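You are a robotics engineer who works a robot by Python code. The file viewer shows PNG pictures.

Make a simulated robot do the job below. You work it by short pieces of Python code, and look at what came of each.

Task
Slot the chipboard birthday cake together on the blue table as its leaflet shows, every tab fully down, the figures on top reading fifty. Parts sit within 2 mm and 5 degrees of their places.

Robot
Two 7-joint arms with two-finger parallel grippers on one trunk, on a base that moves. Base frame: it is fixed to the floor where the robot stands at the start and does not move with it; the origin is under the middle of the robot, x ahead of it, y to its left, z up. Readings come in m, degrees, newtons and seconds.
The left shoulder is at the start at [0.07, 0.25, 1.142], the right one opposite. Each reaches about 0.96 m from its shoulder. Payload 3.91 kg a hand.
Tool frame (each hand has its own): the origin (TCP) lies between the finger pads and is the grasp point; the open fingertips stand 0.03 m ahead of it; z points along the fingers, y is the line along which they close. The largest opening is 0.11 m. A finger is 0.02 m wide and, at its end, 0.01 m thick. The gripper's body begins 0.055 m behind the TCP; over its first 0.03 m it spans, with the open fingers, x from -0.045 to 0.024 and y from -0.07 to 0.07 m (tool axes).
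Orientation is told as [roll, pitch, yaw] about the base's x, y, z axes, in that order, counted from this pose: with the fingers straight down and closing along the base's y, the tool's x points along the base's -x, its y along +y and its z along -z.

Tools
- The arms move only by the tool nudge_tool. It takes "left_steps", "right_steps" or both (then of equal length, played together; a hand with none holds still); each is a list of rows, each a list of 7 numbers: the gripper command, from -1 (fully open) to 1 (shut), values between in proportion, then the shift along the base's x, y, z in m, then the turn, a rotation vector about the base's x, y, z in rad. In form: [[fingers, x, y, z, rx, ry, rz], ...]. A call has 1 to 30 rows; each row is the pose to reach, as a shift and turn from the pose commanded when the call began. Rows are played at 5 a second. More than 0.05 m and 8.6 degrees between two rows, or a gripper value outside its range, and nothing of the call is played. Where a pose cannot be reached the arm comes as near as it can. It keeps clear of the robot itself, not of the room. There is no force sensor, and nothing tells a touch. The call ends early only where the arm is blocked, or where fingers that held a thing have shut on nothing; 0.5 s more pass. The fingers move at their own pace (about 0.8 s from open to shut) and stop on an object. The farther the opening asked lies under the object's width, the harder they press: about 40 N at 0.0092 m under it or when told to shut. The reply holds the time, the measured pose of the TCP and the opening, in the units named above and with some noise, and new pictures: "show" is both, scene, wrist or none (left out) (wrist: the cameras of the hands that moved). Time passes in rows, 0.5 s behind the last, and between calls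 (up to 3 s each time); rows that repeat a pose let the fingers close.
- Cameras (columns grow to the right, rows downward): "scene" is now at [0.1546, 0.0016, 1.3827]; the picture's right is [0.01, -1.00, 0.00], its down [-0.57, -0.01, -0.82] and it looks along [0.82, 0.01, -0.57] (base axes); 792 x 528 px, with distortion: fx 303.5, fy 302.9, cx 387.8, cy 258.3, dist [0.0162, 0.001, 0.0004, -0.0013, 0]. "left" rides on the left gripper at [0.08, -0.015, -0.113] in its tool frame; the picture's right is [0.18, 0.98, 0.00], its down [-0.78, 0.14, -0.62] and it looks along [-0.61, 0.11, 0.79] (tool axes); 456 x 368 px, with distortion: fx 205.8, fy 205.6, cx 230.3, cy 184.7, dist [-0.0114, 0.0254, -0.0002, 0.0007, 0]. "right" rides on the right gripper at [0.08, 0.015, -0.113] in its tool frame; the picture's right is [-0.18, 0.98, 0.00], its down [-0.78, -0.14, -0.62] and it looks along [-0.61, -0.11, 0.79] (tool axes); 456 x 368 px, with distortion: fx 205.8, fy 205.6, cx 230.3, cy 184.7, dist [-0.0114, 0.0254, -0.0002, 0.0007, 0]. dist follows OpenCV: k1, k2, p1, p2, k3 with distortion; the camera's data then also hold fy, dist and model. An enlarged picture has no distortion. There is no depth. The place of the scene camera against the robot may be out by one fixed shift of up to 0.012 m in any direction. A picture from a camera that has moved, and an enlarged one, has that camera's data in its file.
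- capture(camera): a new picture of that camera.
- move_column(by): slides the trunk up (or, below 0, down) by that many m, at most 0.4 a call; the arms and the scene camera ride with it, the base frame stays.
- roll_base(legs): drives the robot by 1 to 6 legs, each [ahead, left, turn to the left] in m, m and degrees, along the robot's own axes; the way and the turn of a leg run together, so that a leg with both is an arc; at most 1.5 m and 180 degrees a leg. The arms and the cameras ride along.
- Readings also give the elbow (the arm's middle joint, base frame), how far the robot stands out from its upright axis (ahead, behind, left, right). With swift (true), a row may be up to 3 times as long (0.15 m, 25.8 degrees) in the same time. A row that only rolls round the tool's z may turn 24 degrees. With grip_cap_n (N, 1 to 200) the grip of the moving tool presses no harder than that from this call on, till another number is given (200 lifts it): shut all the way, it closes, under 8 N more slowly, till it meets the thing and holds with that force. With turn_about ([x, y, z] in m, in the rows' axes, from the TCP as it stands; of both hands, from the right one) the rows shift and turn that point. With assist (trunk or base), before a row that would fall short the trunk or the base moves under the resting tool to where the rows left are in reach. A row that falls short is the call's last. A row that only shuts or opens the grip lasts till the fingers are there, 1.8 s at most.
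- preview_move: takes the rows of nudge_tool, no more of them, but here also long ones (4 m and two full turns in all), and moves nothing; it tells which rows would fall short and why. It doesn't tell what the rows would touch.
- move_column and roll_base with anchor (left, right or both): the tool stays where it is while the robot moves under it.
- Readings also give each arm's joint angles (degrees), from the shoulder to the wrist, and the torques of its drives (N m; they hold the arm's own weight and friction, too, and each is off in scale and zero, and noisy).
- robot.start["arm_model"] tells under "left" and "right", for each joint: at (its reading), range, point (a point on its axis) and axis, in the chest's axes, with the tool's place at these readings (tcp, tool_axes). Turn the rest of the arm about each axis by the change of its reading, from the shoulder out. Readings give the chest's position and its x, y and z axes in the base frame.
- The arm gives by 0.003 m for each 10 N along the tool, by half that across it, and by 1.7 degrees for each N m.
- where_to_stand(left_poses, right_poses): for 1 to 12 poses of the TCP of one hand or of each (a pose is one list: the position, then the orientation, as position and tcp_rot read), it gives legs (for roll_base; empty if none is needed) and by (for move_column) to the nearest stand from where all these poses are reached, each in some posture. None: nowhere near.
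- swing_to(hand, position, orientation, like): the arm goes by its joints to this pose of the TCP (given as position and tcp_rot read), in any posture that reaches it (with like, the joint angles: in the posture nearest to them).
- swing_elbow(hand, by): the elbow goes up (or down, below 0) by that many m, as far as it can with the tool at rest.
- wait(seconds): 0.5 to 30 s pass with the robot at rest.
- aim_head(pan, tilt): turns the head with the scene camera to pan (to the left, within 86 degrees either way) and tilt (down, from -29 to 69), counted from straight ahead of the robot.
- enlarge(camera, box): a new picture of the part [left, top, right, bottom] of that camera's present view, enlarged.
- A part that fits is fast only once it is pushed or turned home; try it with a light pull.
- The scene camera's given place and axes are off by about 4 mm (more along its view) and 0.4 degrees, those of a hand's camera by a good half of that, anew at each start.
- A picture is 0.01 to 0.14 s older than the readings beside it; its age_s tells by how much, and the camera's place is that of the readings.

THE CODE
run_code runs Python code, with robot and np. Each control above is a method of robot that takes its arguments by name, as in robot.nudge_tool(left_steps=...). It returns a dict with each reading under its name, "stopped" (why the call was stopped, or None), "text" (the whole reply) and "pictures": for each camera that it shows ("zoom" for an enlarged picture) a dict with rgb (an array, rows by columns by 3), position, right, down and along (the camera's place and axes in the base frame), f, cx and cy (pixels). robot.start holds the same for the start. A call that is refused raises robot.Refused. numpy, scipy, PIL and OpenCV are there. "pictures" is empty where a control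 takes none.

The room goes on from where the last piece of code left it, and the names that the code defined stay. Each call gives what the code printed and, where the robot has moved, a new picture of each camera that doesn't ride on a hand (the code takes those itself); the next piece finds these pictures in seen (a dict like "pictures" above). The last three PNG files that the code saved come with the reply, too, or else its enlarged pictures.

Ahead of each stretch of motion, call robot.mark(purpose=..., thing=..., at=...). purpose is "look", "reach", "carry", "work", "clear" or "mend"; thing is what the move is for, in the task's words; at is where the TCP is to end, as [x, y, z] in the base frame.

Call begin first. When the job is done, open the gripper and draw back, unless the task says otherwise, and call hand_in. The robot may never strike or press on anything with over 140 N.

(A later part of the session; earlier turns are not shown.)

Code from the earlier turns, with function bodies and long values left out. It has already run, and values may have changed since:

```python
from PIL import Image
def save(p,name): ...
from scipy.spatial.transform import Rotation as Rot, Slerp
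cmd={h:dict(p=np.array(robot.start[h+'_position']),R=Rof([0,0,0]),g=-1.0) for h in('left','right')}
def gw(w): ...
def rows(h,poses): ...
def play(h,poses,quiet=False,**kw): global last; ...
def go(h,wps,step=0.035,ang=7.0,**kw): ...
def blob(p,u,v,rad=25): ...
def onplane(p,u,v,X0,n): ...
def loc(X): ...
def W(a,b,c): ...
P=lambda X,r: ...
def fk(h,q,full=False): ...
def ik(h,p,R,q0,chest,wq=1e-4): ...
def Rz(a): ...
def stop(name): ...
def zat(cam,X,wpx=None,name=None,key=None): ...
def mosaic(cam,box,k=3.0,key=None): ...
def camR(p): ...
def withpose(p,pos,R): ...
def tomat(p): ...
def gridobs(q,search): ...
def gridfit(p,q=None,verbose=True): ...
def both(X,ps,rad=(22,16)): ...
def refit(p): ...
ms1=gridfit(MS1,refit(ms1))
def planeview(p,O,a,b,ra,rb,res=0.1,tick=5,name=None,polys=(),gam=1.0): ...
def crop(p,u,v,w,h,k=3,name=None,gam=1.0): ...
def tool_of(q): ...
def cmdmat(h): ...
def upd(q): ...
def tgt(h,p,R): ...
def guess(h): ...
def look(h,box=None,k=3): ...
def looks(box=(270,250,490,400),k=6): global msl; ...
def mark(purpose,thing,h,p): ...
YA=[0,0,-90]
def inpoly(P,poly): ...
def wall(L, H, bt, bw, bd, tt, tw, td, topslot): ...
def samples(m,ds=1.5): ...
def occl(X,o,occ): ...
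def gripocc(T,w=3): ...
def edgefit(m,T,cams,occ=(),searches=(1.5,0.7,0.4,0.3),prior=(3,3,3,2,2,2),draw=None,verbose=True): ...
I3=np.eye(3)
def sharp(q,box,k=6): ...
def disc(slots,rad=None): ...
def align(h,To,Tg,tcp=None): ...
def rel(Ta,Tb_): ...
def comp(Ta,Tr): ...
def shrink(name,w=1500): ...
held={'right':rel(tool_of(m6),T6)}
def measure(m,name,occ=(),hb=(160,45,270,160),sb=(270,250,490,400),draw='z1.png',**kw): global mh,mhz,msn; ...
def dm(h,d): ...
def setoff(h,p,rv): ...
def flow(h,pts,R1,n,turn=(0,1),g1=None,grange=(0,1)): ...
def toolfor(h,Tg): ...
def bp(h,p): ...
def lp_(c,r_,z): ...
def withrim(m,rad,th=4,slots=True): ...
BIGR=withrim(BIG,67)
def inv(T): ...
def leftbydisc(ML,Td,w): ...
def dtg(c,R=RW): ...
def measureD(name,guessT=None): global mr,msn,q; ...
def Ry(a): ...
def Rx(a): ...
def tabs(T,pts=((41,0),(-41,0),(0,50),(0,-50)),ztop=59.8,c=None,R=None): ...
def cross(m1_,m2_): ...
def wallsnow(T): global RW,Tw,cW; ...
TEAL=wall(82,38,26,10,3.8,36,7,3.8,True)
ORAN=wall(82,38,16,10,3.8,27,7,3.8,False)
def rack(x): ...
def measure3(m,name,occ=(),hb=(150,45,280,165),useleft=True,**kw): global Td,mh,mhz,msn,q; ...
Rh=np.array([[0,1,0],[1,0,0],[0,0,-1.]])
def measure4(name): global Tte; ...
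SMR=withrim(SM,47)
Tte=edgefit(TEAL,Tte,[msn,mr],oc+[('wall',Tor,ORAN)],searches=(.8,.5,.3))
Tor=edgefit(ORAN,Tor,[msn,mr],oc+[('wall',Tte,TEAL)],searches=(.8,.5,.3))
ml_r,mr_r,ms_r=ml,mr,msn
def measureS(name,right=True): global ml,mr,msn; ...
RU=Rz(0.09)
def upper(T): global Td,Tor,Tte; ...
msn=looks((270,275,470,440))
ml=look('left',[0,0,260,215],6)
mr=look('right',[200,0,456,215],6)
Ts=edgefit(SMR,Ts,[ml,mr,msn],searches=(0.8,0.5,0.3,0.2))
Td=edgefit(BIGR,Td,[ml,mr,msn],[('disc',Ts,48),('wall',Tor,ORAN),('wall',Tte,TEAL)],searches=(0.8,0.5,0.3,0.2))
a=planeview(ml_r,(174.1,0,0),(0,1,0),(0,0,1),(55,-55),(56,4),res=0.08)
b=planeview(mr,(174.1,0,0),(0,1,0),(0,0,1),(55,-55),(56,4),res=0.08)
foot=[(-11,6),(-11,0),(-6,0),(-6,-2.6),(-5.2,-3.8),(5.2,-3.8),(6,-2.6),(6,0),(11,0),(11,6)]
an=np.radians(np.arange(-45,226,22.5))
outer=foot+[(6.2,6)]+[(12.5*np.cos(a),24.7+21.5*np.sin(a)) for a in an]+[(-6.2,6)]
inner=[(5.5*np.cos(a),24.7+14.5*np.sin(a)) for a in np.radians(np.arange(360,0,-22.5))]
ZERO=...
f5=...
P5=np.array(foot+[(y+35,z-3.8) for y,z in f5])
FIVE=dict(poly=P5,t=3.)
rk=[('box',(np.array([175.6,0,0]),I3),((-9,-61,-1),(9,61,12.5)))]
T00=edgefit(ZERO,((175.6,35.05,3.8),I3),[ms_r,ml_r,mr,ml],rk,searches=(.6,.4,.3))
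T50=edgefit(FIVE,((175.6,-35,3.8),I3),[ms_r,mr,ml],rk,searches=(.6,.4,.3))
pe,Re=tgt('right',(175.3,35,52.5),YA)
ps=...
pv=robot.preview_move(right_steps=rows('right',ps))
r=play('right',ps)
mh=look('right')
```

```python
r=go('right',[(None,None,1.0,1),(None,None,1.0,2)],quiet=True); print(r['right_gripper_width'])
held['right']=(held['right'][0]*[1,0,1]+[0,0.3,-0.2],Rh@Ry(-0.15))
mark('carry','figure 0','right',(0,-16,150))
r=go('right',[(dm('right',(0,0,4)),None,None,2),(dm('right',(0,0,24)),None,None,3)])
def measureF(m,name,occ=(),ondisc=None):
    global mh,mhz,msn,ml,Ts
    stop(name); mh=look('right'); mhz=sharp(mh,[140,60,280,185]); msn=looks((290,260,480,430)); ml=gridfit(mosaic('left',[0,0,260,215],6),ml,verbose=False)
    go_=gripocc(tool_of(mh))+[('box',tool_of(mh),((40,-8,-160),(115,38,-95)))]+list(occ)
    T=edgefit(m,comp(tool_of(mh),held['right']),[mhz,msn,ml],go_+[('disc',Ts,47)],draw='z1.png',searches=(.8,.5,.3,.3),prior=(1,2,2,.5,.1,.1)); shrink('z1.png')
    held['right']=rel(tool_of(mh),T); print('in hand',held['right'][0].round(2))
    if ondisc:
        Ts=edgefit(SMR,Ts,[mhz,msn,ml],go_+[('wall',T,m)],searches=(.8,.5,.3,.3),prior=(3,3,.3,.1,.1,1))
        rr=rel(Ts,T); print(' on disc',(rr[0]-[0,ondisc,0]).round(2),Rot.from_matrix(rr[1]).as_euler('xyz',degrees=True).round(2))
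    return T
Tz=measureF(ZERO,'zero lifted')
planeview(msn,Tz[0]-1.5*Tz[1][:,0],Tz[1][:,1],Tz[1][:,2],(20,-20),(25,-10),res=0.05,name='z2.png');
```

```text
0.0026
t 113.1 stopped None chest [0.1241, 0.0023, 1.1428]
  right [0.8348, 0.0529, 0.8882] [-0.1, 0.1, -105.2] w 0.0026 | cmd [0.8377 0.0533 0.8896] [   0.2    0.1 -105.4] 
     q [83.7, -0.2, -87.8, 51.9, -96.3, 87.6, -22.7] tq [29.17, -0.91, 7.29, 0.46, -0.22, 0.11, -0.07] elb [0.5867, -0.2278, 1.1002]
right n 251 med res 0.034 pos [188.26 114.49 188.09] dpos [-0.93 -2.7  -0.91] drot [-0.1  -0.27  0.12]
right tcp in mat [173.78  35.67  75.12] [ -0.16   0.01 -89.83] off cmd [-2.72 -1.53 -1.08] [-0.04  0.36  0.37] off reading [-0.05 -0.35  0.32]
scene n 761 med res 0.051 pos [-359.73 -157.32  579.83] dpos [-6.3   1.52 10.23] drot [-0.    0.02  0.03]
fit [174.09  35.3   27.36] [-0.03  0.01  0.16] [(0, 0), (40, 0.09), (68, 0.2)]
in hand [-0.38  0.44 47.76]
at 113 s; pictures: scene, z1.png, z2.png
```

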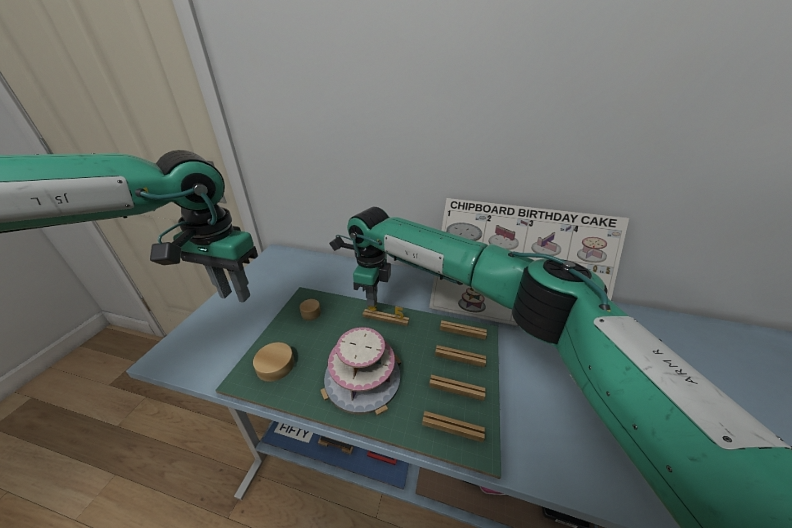

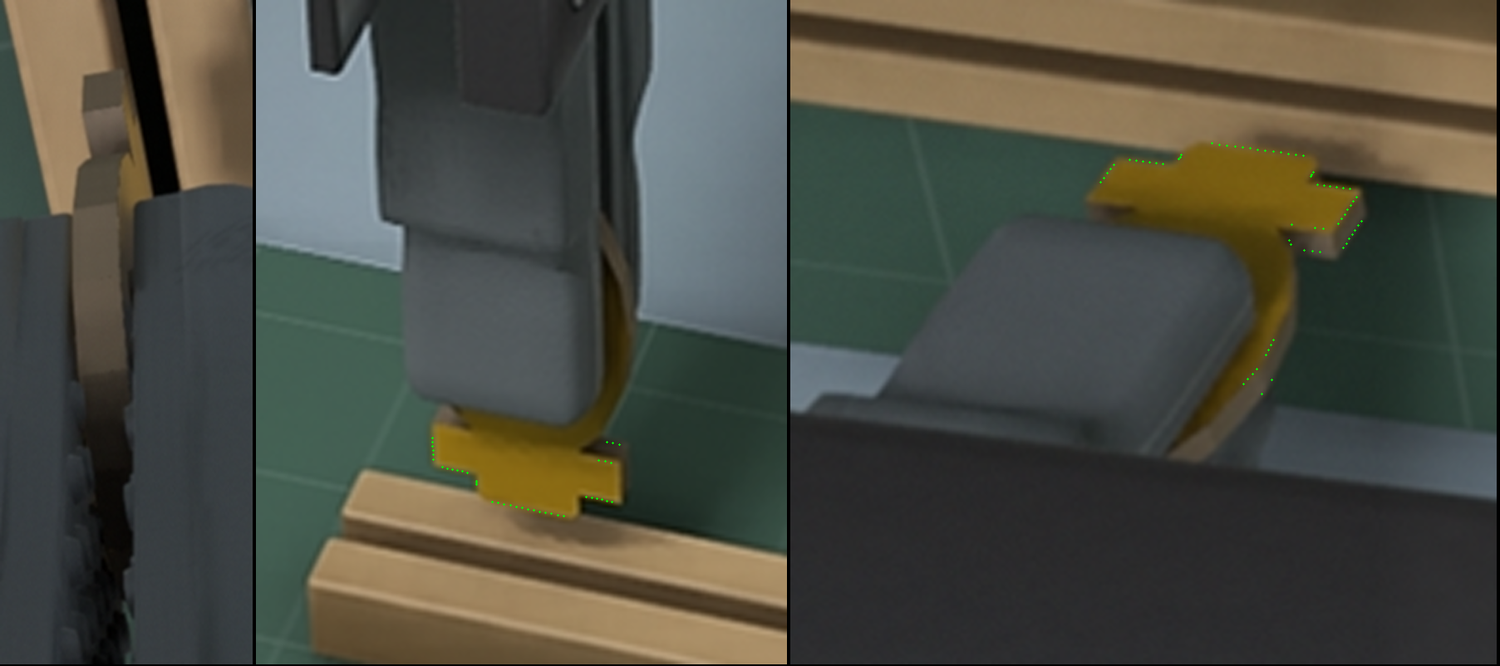

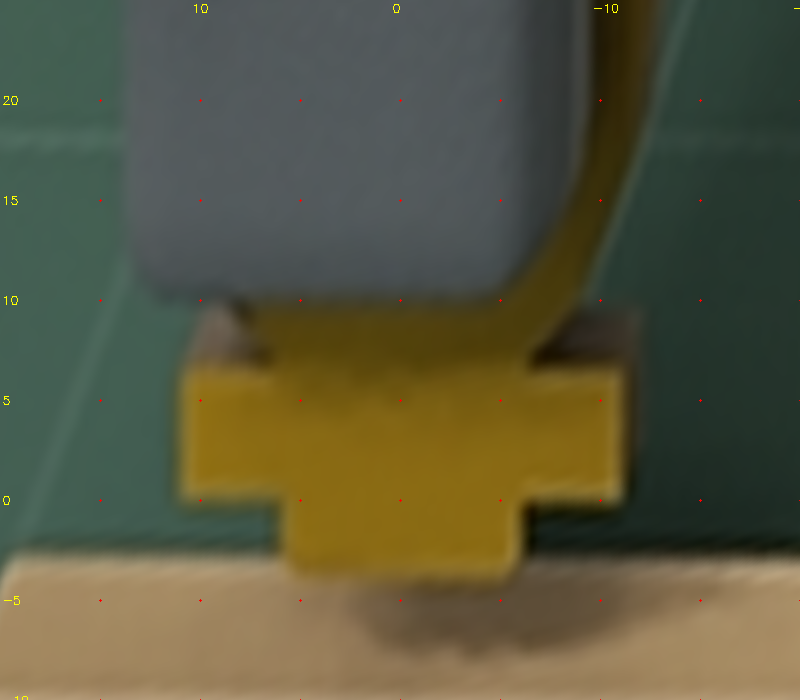

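```python
for m_ in (ZERO,FIVE):
    k=np.isclose(m_['S'][:,2],6); m_['S'][k,2]=6.6; k=np.isclose(m_['poly'][:,1],6); m_['poly'][k,1]=6.6
def measureF(m,name,occ=(),ondisc=None):
    global mh,mhz,msn,ml,Ts
    stop(name); mh=look('right'); mhz=sharp(mh,[140,60,280,185]); msn=looks((290,260,480,430)); ml=gridfit(mosaic('left',[0,0,260,215],6),ml,verbose=False)
    go_=gripocc(tool_of(mh),3.4)+list(occ)
    T=edgefit(m,comp(tool_of(mh),held['right']),[mhz,msn,ml],go_+[('disc',Ts,47)],draw='z1.png',searches=(.6,.4,.3,.3),prior=(1,2,2,.5,.1,.1)); shrink('z1.png')
    held['right']=rel(tool_of(mh),T); print('in hand',held['right'][0].round(2))
    if ondisc:
        Ts=edgefit(SMR,Ts,[mhz,msn,ml],go_+[('wall',T,m)],searches=(.8,.5,.3,.3),prior=(3,3,.3,.1,.1,1))
        rr=rel(Ts,T); print(' on disc',(rr[0]-[0,ondisc,0]).round(2),Rot.from_matrix(rr[1]).as_euler('xyz',degrees=True).round(2))
    return T
setoff('right',(-1.2,-2.0,0.3),(-0.1,0.28,0.33))
pe,Re=tgt('right',*toolfor('right',((0.4,-16.35,109.2),Rz(0.09))))
ps=flow('right',[bp('right',(160,31,125)),bp('right',(95,12,172)),bp('right',(12,-13,176)),bp('right',(0.3,-16,167)),pe],Re,12)
r=play('right',ps)
Tz=measureF(ZERO,'zero hover',ondisc=-16)
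```

```text
t 115.8 stopped None chest [0.1239, 0.0021, 1.1428]
  right [0.653, 0.0504, 0.9703] [-0.1, 0.1, -105.2] w 0.0026 | cmd [0.6552 0.0499 0.9701] [   0.1    0.1 -105.4] 
     q [87.9, 12.2, -84.6, 95.6, -91.7, 95.0, 8.5] tq [24.37, -0.19, 9.73, -0.16, -0.22, 0.05, 0.02] elb [0.5869, -0.3131, 1.1346]
right n 360 med res 0.064 pos [ 14.04  64.13 269.93] dpos [ 0.25 -2.2   1.13] drot [-0.13  0.06  0.1 ]
right tcp in mat [ -0.77 -14.58 156.92] [ -0.28   0.06 -89.91] off cmd [-2.05 -0.57  0.25] [-0.08  0.41  0.32] off reading [ 0.18 -0.52  0.02]
scene n 684 med res 0.052 pos [-360.01 -157.67  579.83] dpos [-6.45  1.41 10.23] drot [-0.    0.01  0.02]
fit [ -0.72 -14.93 108.71] [0.12 0.11 0.09] [(74, 0.23), (32, 0.1), (72, 0.08)]
in hand [-0.4   0.29 48.2 ]
fit [  0.3   -0.32 101.77] [-0.13  0.02  0.09] [(148, 0.36), (247, 0.14), (262, 0.21)]
 on disc [-1.04  1.38  6.91] [0.25 0.1  0.  ]
at 116 s; pictures: scene, z1.png
```

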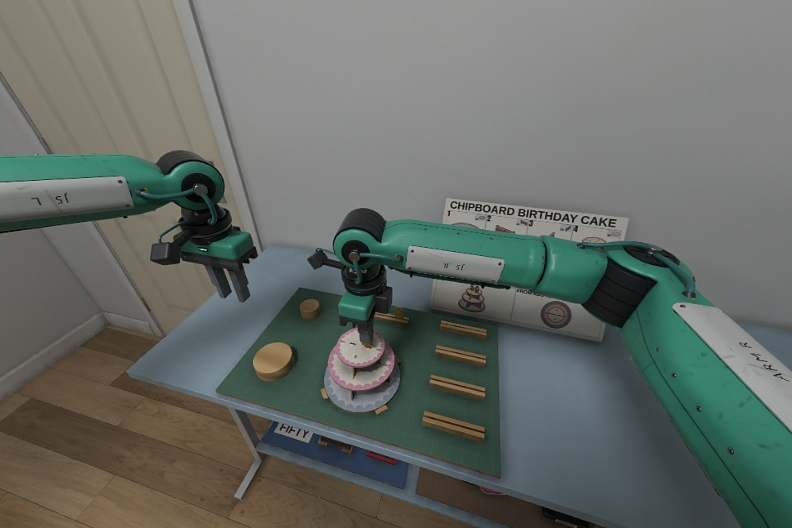

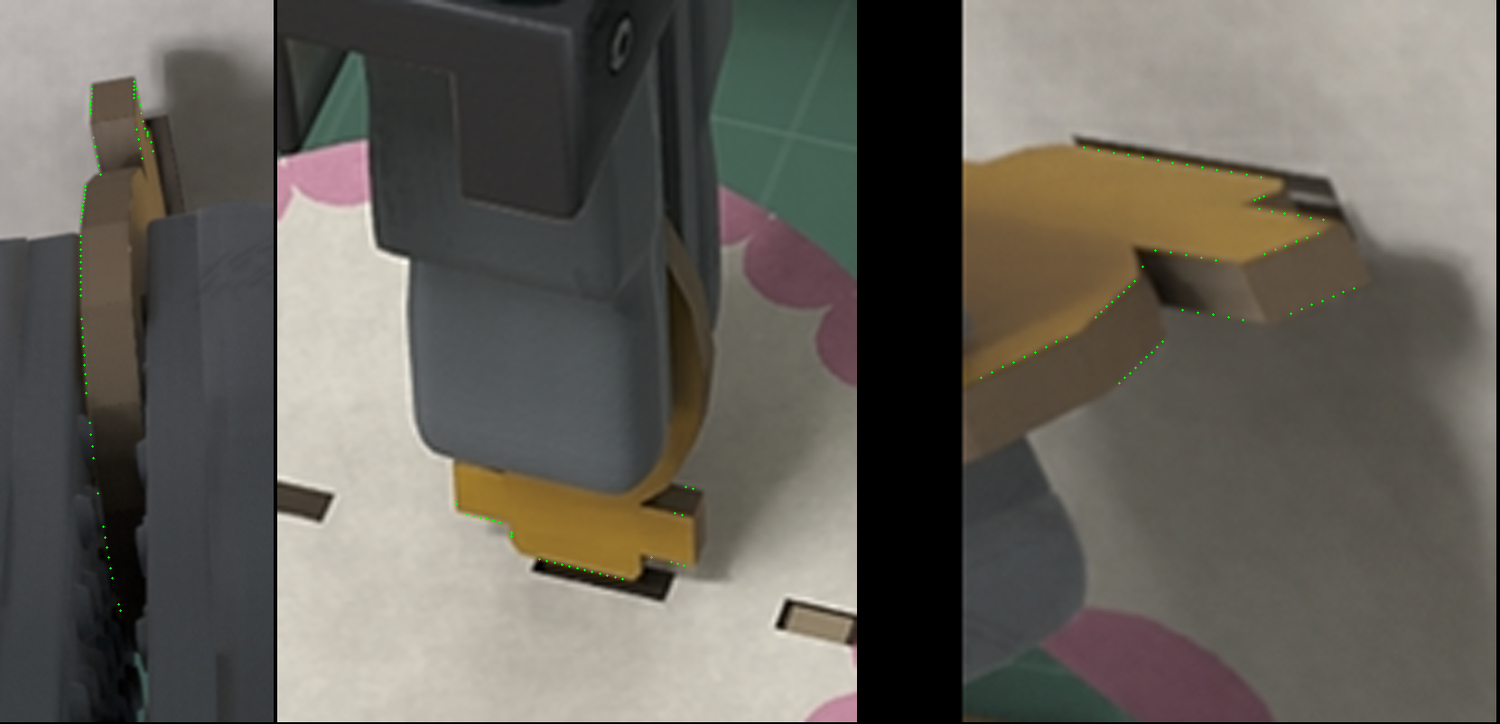

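```python
mark('work','figure 0','right',(0.2,-16,150))
r=go('right',[(dm('right',(0.8,-1.3,-2.8)),None,None,2)])
Tz=measureF(ZERO,'zero mouth',ondisc=-16)
```

```text
t 116.5 stopped None chest [0.1238, 0.0021, 1.1428]
  right [0.6525, 0.0494, 0.9676] [0.0, 0.1, -105.2] w 0.0026 | cmd [0.6556 0.0484 0.9673] [   0.1    0.1 -105.4] 
     q [87.8, 12.5, -84.7, 95.8, -91.9, 94.8, 8.4] tq [23.84, 0.27, 9.42, 0.05, -0.29, 0.12, -0.05] elb [0.5858, -0.319, 1.1308]
right n 353 med res 0.067 pos [ 14.52  62.25 267.27] dpos [ 0.97 -3.07 -0.43] drot [-0.08 -0.05  0.06]
right tcp in mat [ -0.25 -16.47 154.26] [ -0.25   0.05 -89.9 ] off cmd [-2.33 -1.17  0.4 ] [-0.09  0.39  0.33] off reading [ 0.92 -1.32  0.06]
scene n 697 med res 0.053 pos [-360.11 -157.66  579.86] dpos [-6.29  1.6  10.16] drot [-0.01  0.01  0.02]
fit [ -0.18 -16.88 106.09] [0.17 0.06 0.1 ] [(73, 0.24), (27, 0.21), (75, 0.12)]
in hand [-0.45  0.29 48.17]
fit [  0.28  -0.31 101.78] [-0.14  0.04  0.06] [(150, 0.35), (239, 0.16), (251, 0.2)]
 on disc [-0.48 -0.58  4.27] [0.31 0.03 0.04]
at 117 s; pictures: scene, z1.png
```

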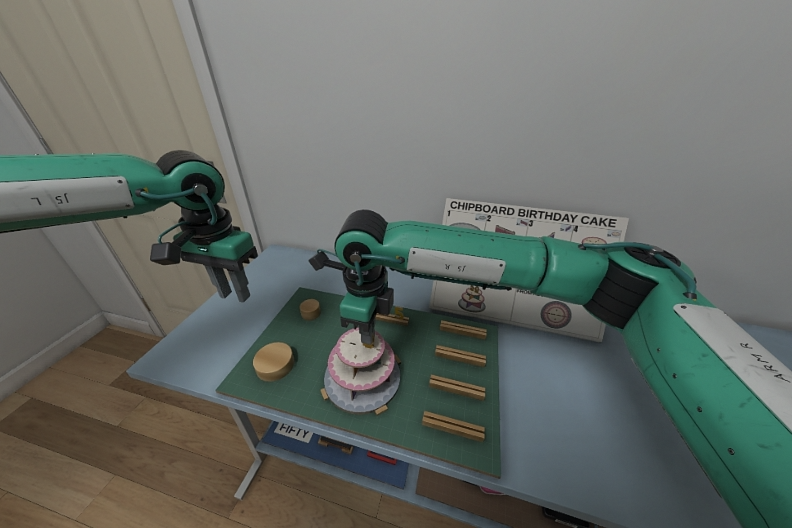

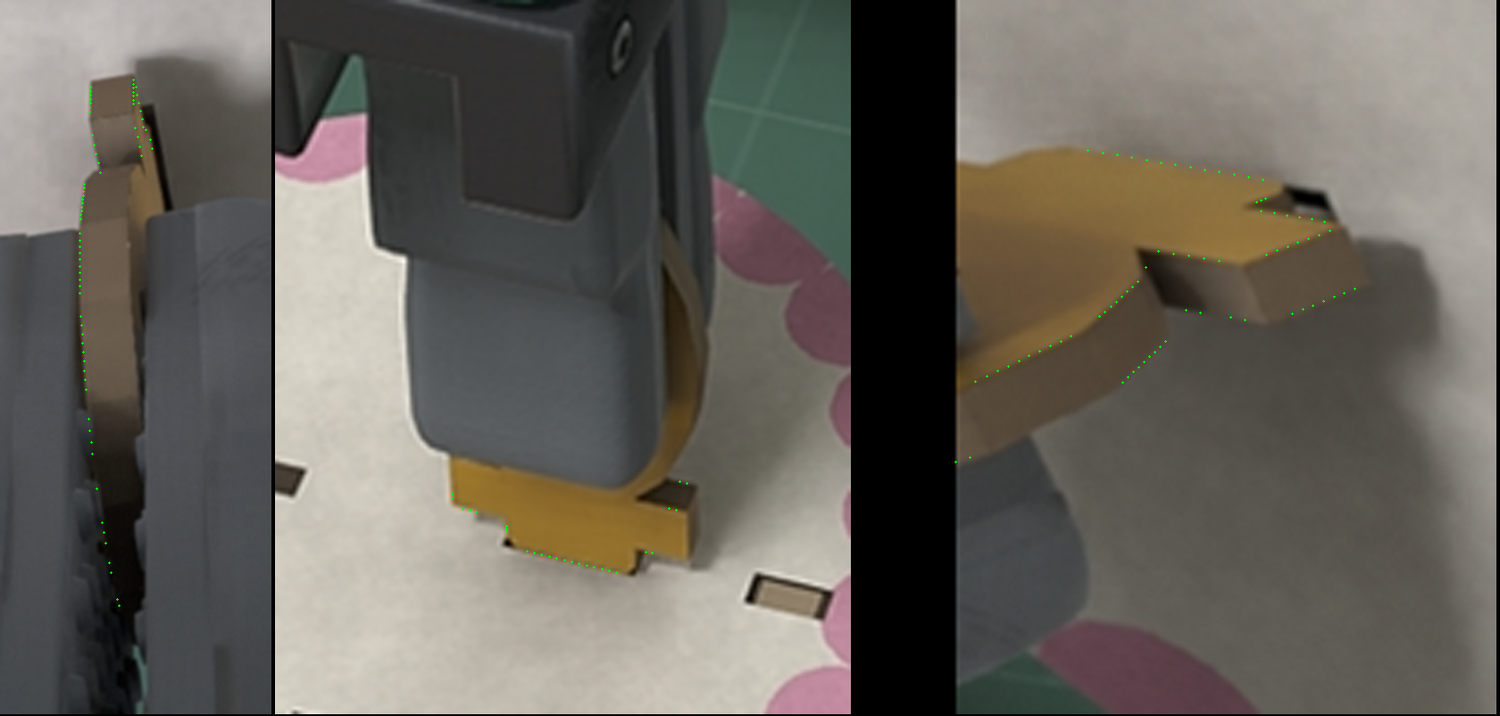

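```python
r=go('right',[(dm('right',(0.35,0.4,-0.6)),None,None,1),(dm('right',(0.6,0.5,-2.4)),None,None,2)])
Tz=measureF(ZERO,'zero in',ondisc=-16)
```

```text
t 117.3 stopped None chest [0.1253, 0.0018, 1.1421]
  right [0.6524, 0.0483, 0.9655] [0.0, 0.1, -105.2] w 0.0026 | cmd [0.6563 0.0487 0.9649] [   0.1    0.1 -105.4] 
     q [87.7, 12.5, -84.8, 95.8, -92.0, 94.7, 8.4] tq [23.32, -0.43, 9.01, -0.32, -0.34, 0.05, -0.11] elb [0.5837, -0.3159, 1.1257]
right n 348 med res 0.064 pos [ 14.6   62.04 265.63] dpos [ 0.75 -2.54 -0.47] drot [-0.12  0.04  0.06]
right tcp in mat [ -0.12 -16.62 152.56] [ -0.24   0.09 -89.89] off cmd [-2.8  -1.81  1.1 ] [-0.05  0.38  0.34] off reading [ 0.86 -0.38  0.46]
scene n 686 med res 0.052 pos [-360.23 -157.64  579.9 ] dpos [-6.28  1.55 10.2 ] drot [-0.01  0.01  0.02]
fit [ -0.04 -16.93 104.47] [0.22 0.08 0.12] [(72, 0.24), (12, 0.15), (63, 0.15)]
in hand [-0.38  0.28 48.09]
fit [  0.25  -0.51 101.78] [-0.05  0.04  0.05] [(144, 0.35), (236, 0.17), (248, 0.23)]
 on disc [-0.3  -0.42  2.68] [0.28 0.04 0.07]
at 117 s; pictures: scene, z1.png
```

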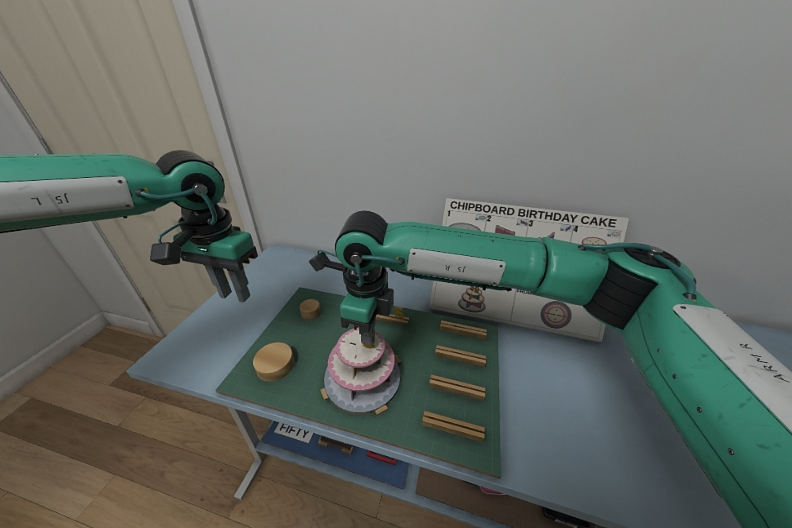

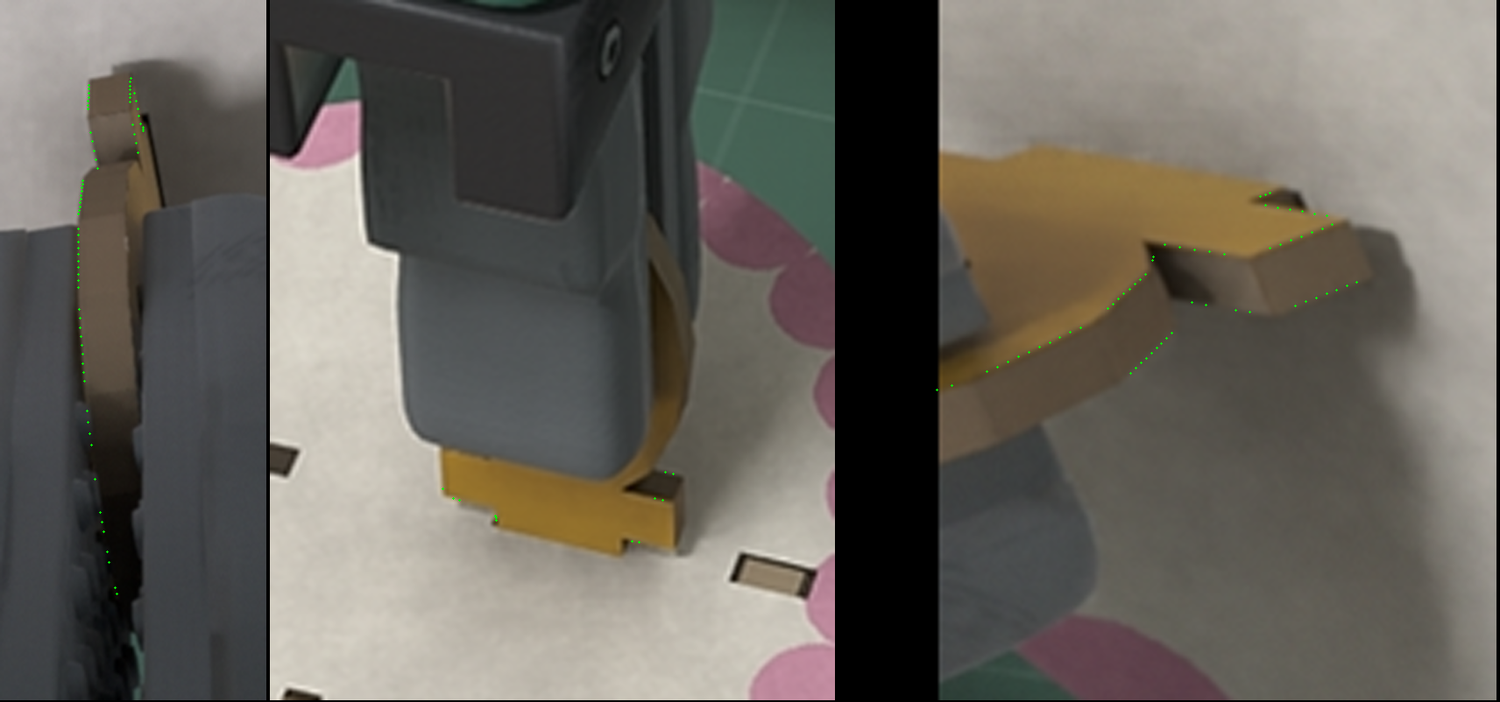

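```python
r=go('right',[(dm('right',(-0.2,0.3,-5.8)),None,None,3),(None,None,None,1),(dm('right',(-0.3,0.3,-1.8)),None,None,2)])
Tz=measureF(ZERO,'zero home',ondisc=-16)
```

```text
t 119.0 stopped None chest [0.1254, 0.0017, 1.1419]
  right [0.6521, 0.0501, 0.962] [0.0, 0.0, -105.2] w 0.0026 | cmd [0.6561 0.0491 0.9631] [   0.1    0.1 -105.4] 
     q [87.5, 12.4, -85.0, 95.6, -92.2, 94.6, 8.4] tq [24.56, -0.05, 9.91, 0.27, -0.43, -0.06, 0.0] elb [0.5834, -0.316, 1.1255]
right n 344 med res 0.068 pos [ 14.76  62.94 262.73] dpos [ 1.07 -3.76 -0.37] drot [0.02 0.1  0.17]
right tcp in mat [ -0.01 -15.84 149.77] [ -0.26   0.02 -89.9 ] off cmd [-2.39 -1.34  0.1 ] [-0.12  0.4   0.33] off reading [ 1.73 -1.26  1.17]
scene n 689 med res 0.053 pos [-360.14 -157.72  579.73] dpos [-6.31  1.54 10.13] drot [-0.    0.01  0.02]
fit [  0.07 -16.12 101.77] [0.03 0.12 0.11] [(68, 0.23), (17, 0.12), (70, 0.2)]
in hand [-0.3   0.3  47.99]
fit [  0.22  -0.16 101.78] [-0.15  0.05  0.03] [(142, 0.4), (237, 0.14), (258, 0.21)]
 on disc [-0.16  0.04 -0.05] [0.18 0.07 0.08]
at 119 s; pictures: scene, z1.png
```

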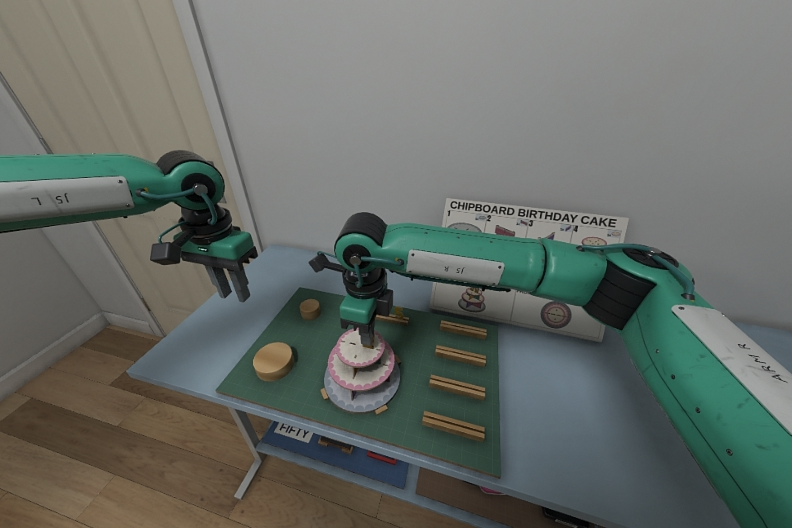

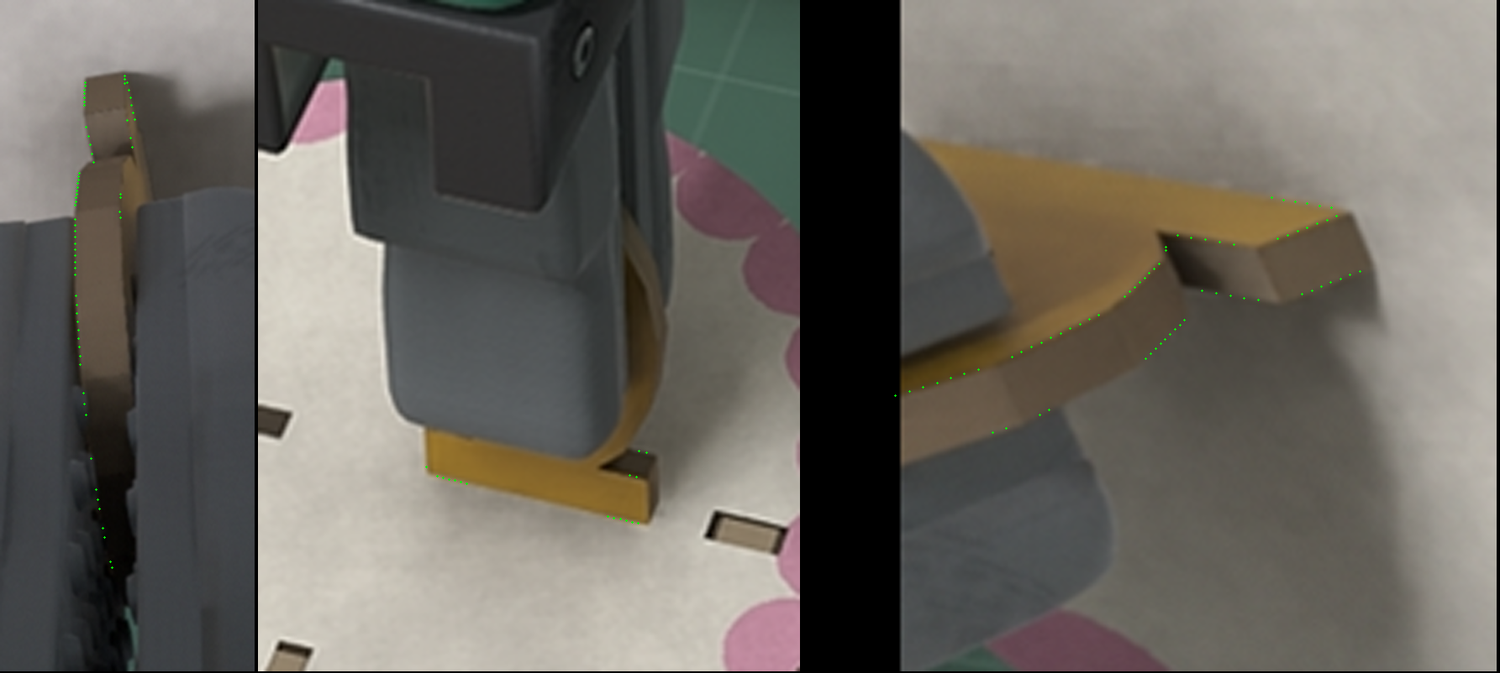

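```python
mark('clear','figure 0','right',(0,-16,196))
r=go('right',[(None,None,gw(0.02),1),(dm('right',(0,0,12)),None,None,1),(dm('right',(0,0,46)),None,None,2)],quiet=True)
setoff('right',(-1.2,-1.8,0.0),(0,0.3,0.3))
mark('reach','figure 5','right',(175.3,-35,52))
pe,Re=tgt('right',(175.3,-34.8,52),YA)
ps=flow('right',[bp('right',(80,-25,200)),bp('right',(163,-34,155)),bp('right',(175.3,-34.8,98)),pe],Re,13,g1=gw(0.016),grange=(0.7,0.95))
r=play('right',ps)
stop('at five'); mh=look('right'); save(mh,'z2.png'); held['right']=rel(tool_of(mh),T50); print(held['right'][0])
msn=looks((290,260,480,430)); ml=gridfit(mosaic('left',[0,0,260,215],6),ml,verbose=False)
Tz=edgefit(ZERO,Tz,[msn,ml],[('disc',Ts,47)],draw='z1.png',searches=(1,.6,.4,.3),prior=(.3,2,.1,1,3,1)); shrink('z1.png',1000)
```

```text
t 123.5 stopped None chest [0.1254, 0.0005, 1.1411]
  right [0.8167, -0.0124, 0.8654] [0.2, -0.1, -105.2] w 0.0168 | cmd [ 0.8193 -0.0144  0.8654] [   0.3    0.  -105.5] 
     q [81.5, 10.8, -88.6, 65.5, -97.9, 86.2, -19.9] tq [28.1, -0.43, 8.11, 0.91, -0.29, 0.15, -0.03] elb [0.5799, -0.3058, 1.0832]
right n 179 med res 0.038 pos [186.94  45.89 164.12] dpos [ 0.48 -1.65 -0.28] drot [-0.14 -0.16  0.19]
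right tcp in mat [173.21 -33.37  51.36] [  0.17  -0.2  -89.76] off cmd [-3.29 -0.37 -0.64] [-0.2   0.13  0.54] off reading [-0.28 -1.63 -0.64]
[-1.5885  2.2447 47.474 ]
scene n 768 med res 0.051 pos [-359.58 -157.66  579.83] dpos [-6.36  1.53 10.23] drot [-0.    0.02  0.03]
fit [  0.06 -16.17 101.9 ] [0.03 0.32 0.04] [(207, 0.11), (105, 0.22)]
at 124 s; pictures: scene, z2.png, z1.png
```

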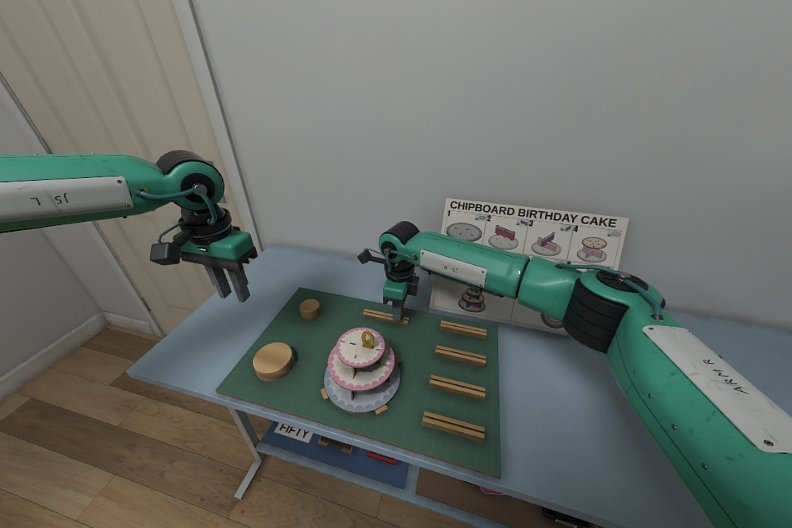

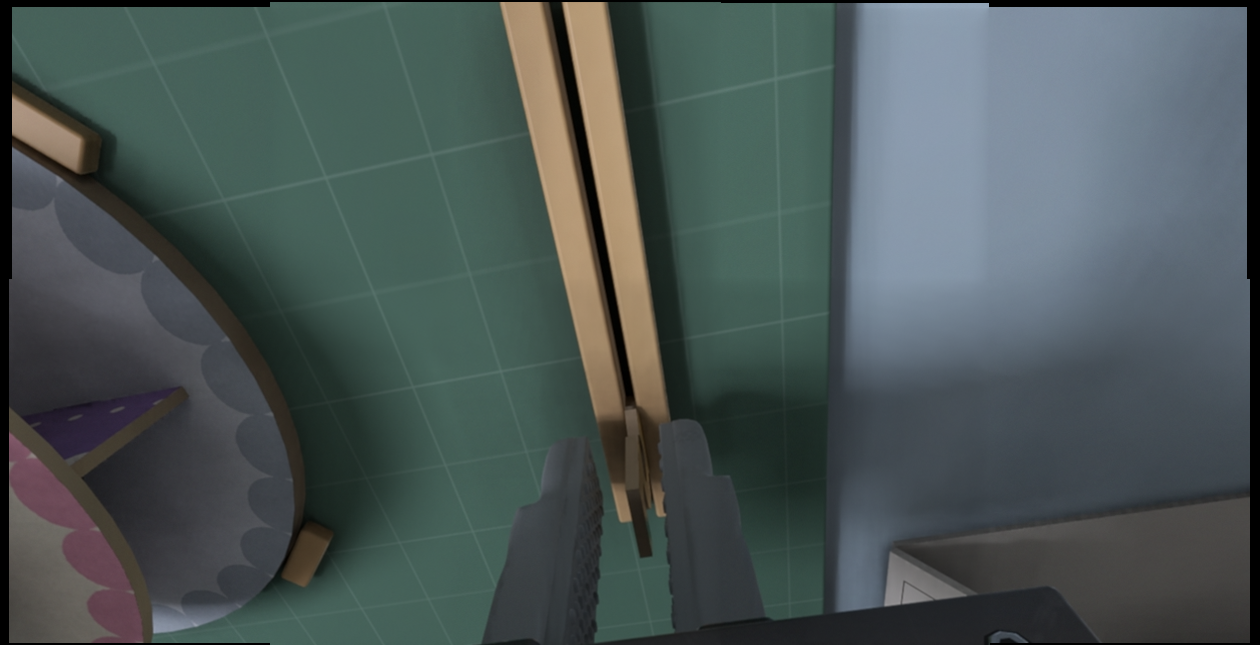

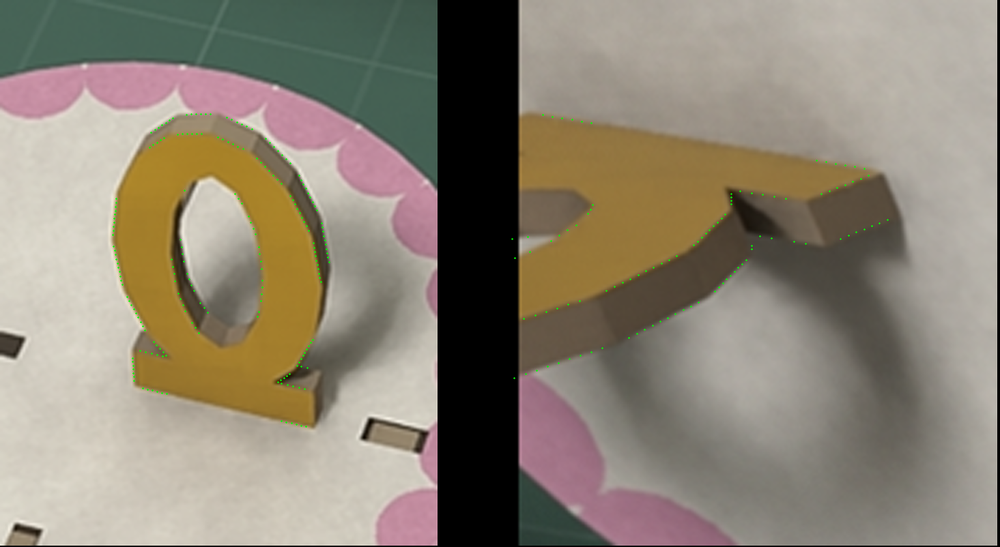

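```python
r=go('right',[(dm('right',(1.9,-0.8,0)),None,gw(0.012),1),(None,None,1.0,1),(None,None,1.0,2)],quiet=True); print(r['right_gripper_width'])
held['right']=(np.array([-0.8,0.3,47.6]),Rh@Ry(-0.15))
mark('carry','figure 5','right',(0,16,150))
r=go('right',[(dm('right',(0,0,4)),None,None,2),(dm('right',(0,0,24)),None,None,3)])
Tf=measureF(FIVE,'five lifted',occ=[('wall',Tz,ZERO)]); Image.open('z1.png').save('z2.png'); shrink('z2.png',1000)
```

```text
0.0026
t 125.9 stopped None chest [0.1252, 0.0005, 1.1411]
  right [0.8172, -0.0151, 0.8895] [0.2, -0.2, -105.2] w 0.0026 | cmd [ 0.8209 -0.0157  0.8894] [   0.3    0.  -105.5] 
     q [83.3, 11.1, -87.7, 65.9, -96.7, 88.1, -20.0] tq [27.68, -0.51, 8.43, 0.5, -0.3, 0.06, -0.1] elb [0.5831, -0.3087, 1.0956]
right n 237 med res 0.043 pos [189.09  44.74 189.  ] dpos [-0.58 -2.43 -0.4 ] drot [-0.15 -0.13  0.23]
right tcp in mat [175.5  -34.65  76.31] [  0.22  -0.27 -89.73] off cmd [-2.9  -0.85  0.31] [-0.27  0.08  0.57] off reading [ 0.83 -0.44  0.21]
scene n 769 med res 0.052 pos [-359.72 -157.81  579.86] dpos [-6.31  1.44 10.26] drot [0.   0.01 0.03]
fit [175.97 -35.85  28.86] [ 0.14 -0.34  0.25] [(72, 0.15), (41, 0.14), (61, 0.26)]
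in hand [-0.97  0.27 47.45]
at 126 s; pictures: scene, z1.png, z2.png
```

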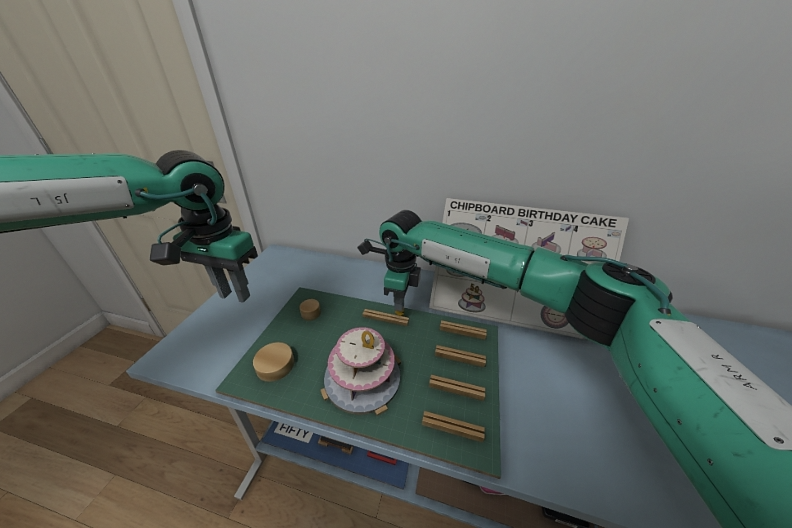

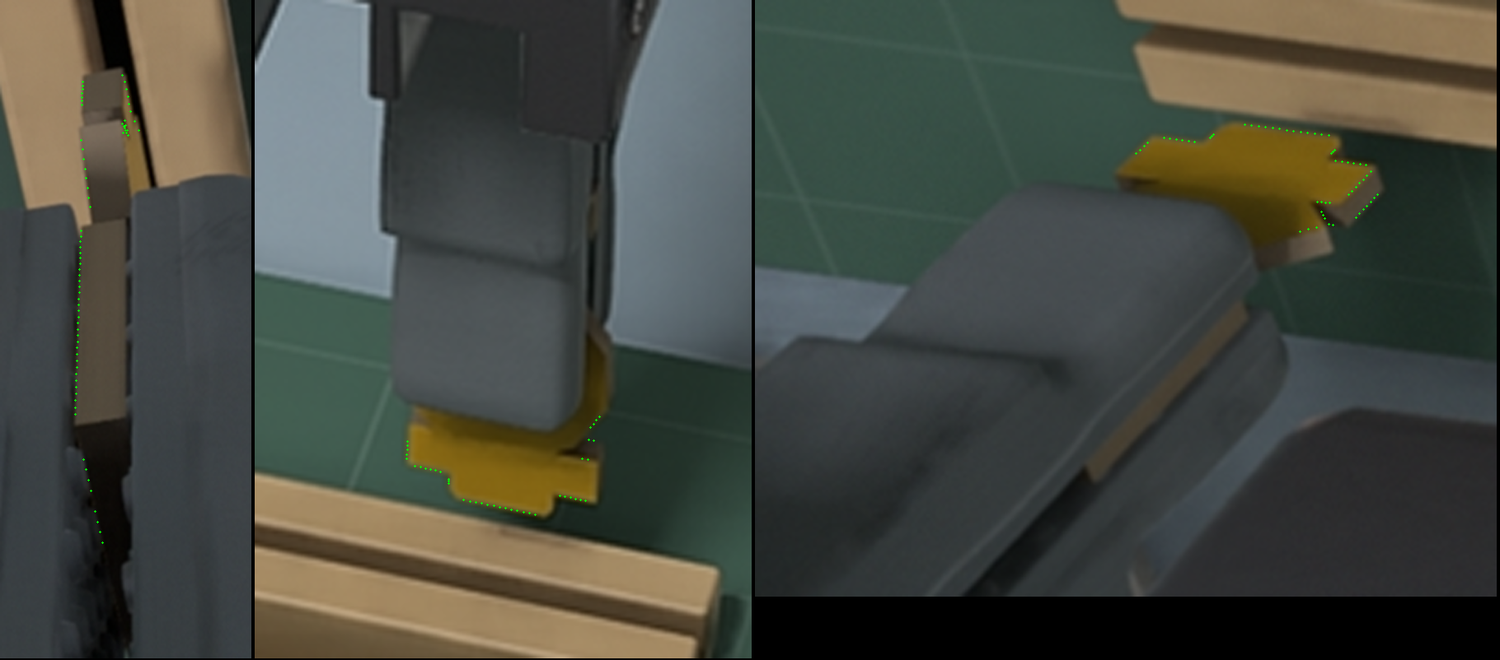

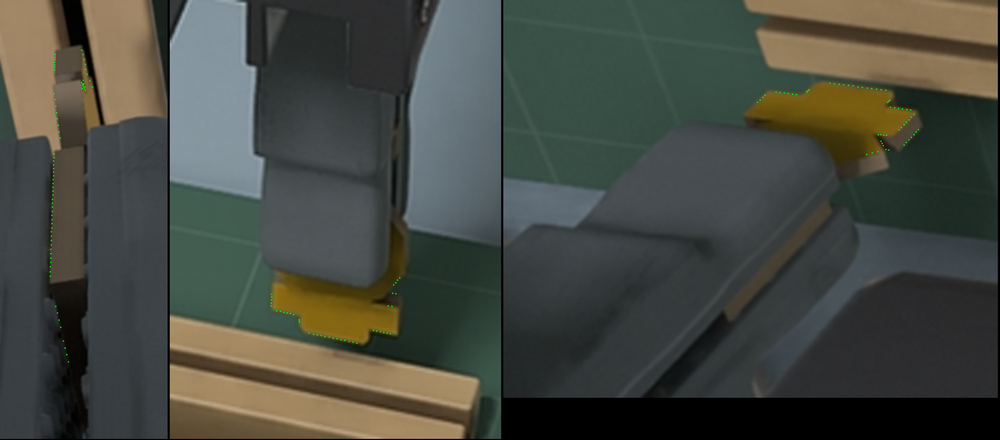

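```python
setoff('right',(-2.3,-1.0,0.3),(-0.1,0.38,0.33))
pe,Re=tgt('right',*toolfor('right',((0.22,15.85,108.6),Rz(0.04))))
ps=flow('right',[bp('right',(162,-22,125)),bp('right',(98,15,172)),bp('right',(12,20,177)),bp('right',(0.2,17.5,167)),pe],Re,12)
r=play('right',ps)
OZ=[('wall',Tz,ZERO)]
Tf=measureF(FIVE,'five hover',occ=OZ,ondisc=16)
```

```text
t 128.6 stopped None chest [0.1251, 0.0006, 1.1411]
  right [0.661, 0.0809, 0.9684] [0.2, -0.1, -105.2] w 0.0026 | cmd [0.6646 0.0806 0.9691] [   0.3   -0.3 -105.5] 
     q [88.1, 7.8, -84.9, 90.6, -92.2, 94.9, 7.8] tq [24.75, -1.2, 9.54, -0.35, -0.32, 0.16, -0.07] elb [0.59, -0.2844, 1.1321]
right n 399 med res 0.059 pos [ 13.78  95.23 268.51] dpos [ 0.9  -3.07 -0.09] drot [-0.12 -0.02  0.13]
right tcp in mat [ -0.48  16.04 155.77] [ -0.03  -0.18 -89.85] off cmd [-2.82 -2.12  0.03] [0.12 0.29 0.42] off reading [ 0.75 -1.44  0.77]
scene n 661 med res 0.054 pos [-359.98 -157.5   579.82] dpos [-6.33  1.61 10.12] drot [-0.01  0.01  0.03]
fit [ -0.26  14.79 108.08] [ 0.21 -0.08  0.14] [(79, 0.17), (62, 0.13), (75, 0.15)]
in hand [-1.09  0.25 47.69]
fit [  0.29  -0.32 101.74] [-0.11  0.05  0.03] [(159, 0.34), (256, 0.17), (203, 0.21)]
 on disc [-0.54 -0.9   6.37] [ 0.31 -0.13  0.12]
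at 129 s; pictures: scene, z1.png
```

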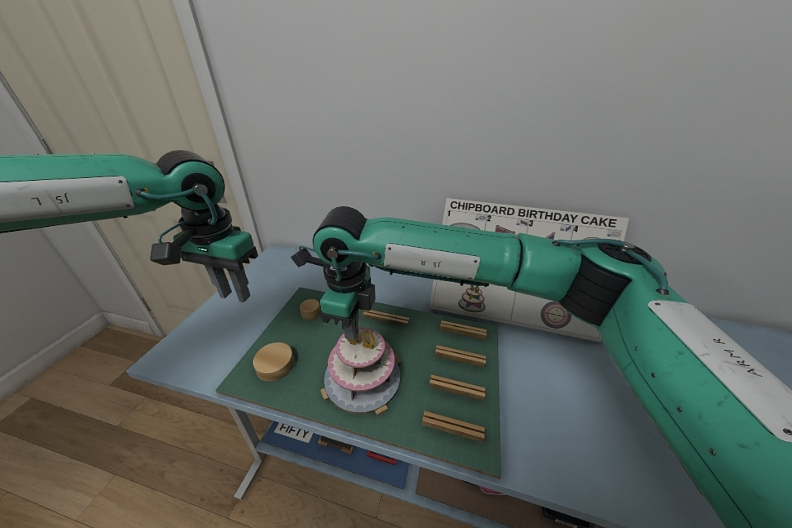

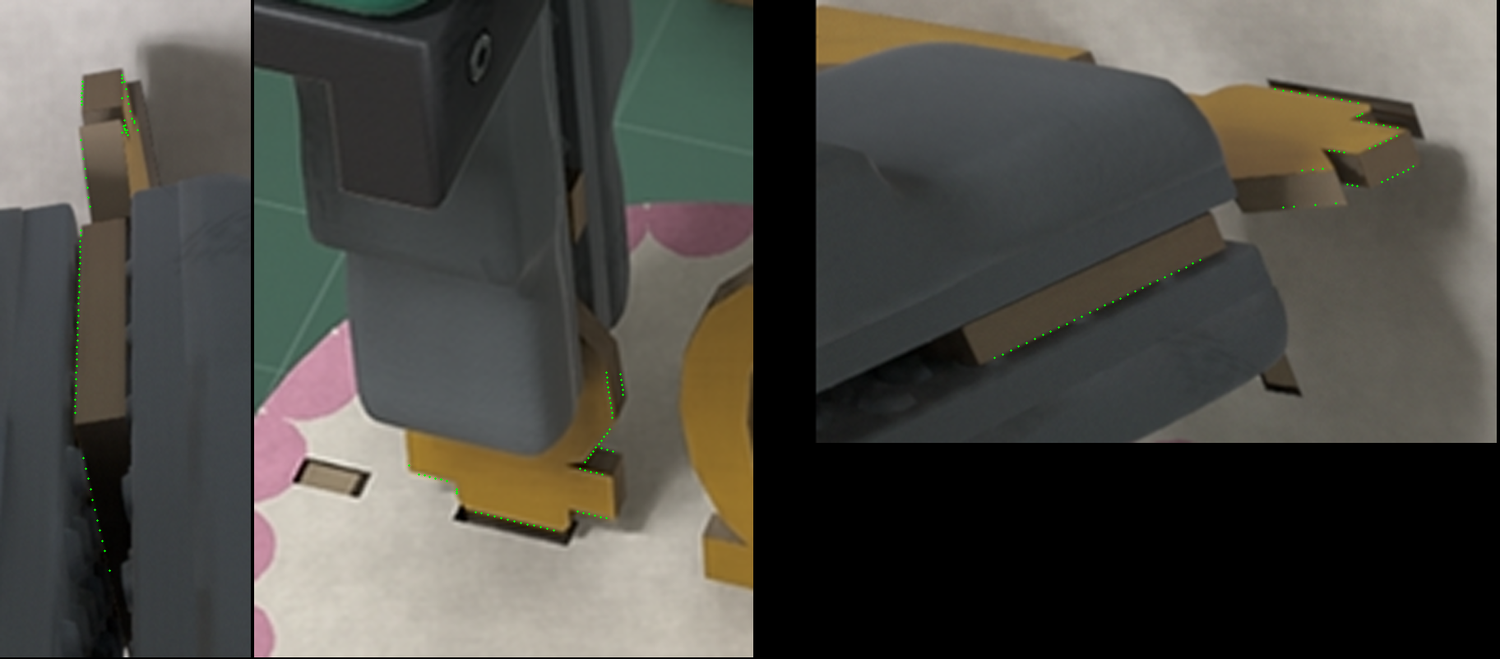

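```python
mark('work','figure 5','right',(0.1,17,149.5))
r=go('right',[(dm('right',(0.55,0.8,-2.0)),None,None,2),(dm('right',(0.6,0.8,-4.3)),None,None,2)])
Tf=measureF(FIVE,'five in',occ=OZ,ondisc=16)
```

```text
t 130.2 stopped None chest [0.1249, 0.0008, 1.1411]
  right [0.6635, 0.081, 0.9648] [0.1, -0.2, -105.2] w 0.0026 | cmd [0.6654 0.0812 0.9648] [   0.3   -0.3 -105.5] 
     q [87.9, 7.6, -85.2, 90.0, -92.4, 94.6, 7.4] tq [23.94, -0.48, 9.79, -0.45, -0.35, 0.08, -0.22] elb [0.5889, -0.2843, 1.128]
right n 391 med res 0.061 pos [ 14.97  96.74 263.51] dpos [ 0.68 -2.05 -0.59] drot [-0.17 -0.05  0.12]
right tcp in mat [  0.73  17.41 150.86] [ -0.04  -0.25 -89.83] off cmd [-2.21 -1.55 -0.59] [0.06 0.3  0.44] off reading [-0.43 -0.82 -0.54]
scene n 655 med res 0.052 pos [-360.27 -157.58  579.83] dpos [-6.36  1.38 10.23] drot [-0.    0.    0.02]
fit [  0.97  16.19 103.29] [ 0.12 -0.07  0.18] [(78, 0.15), (42, 0.29), (46, 0.13)]
in hand [-1.02  0.27 47.57]
fit [  0.77   0.03 101.83] [-0.11  0.19 -0.05] [(141, 0.3), (233, 0.18), (189, 0.18)]
 on disc [0.19 0.15 1.49] [ 0.23 -0.26  0.23]
at 130 s; pictures: scene, z1.png
```

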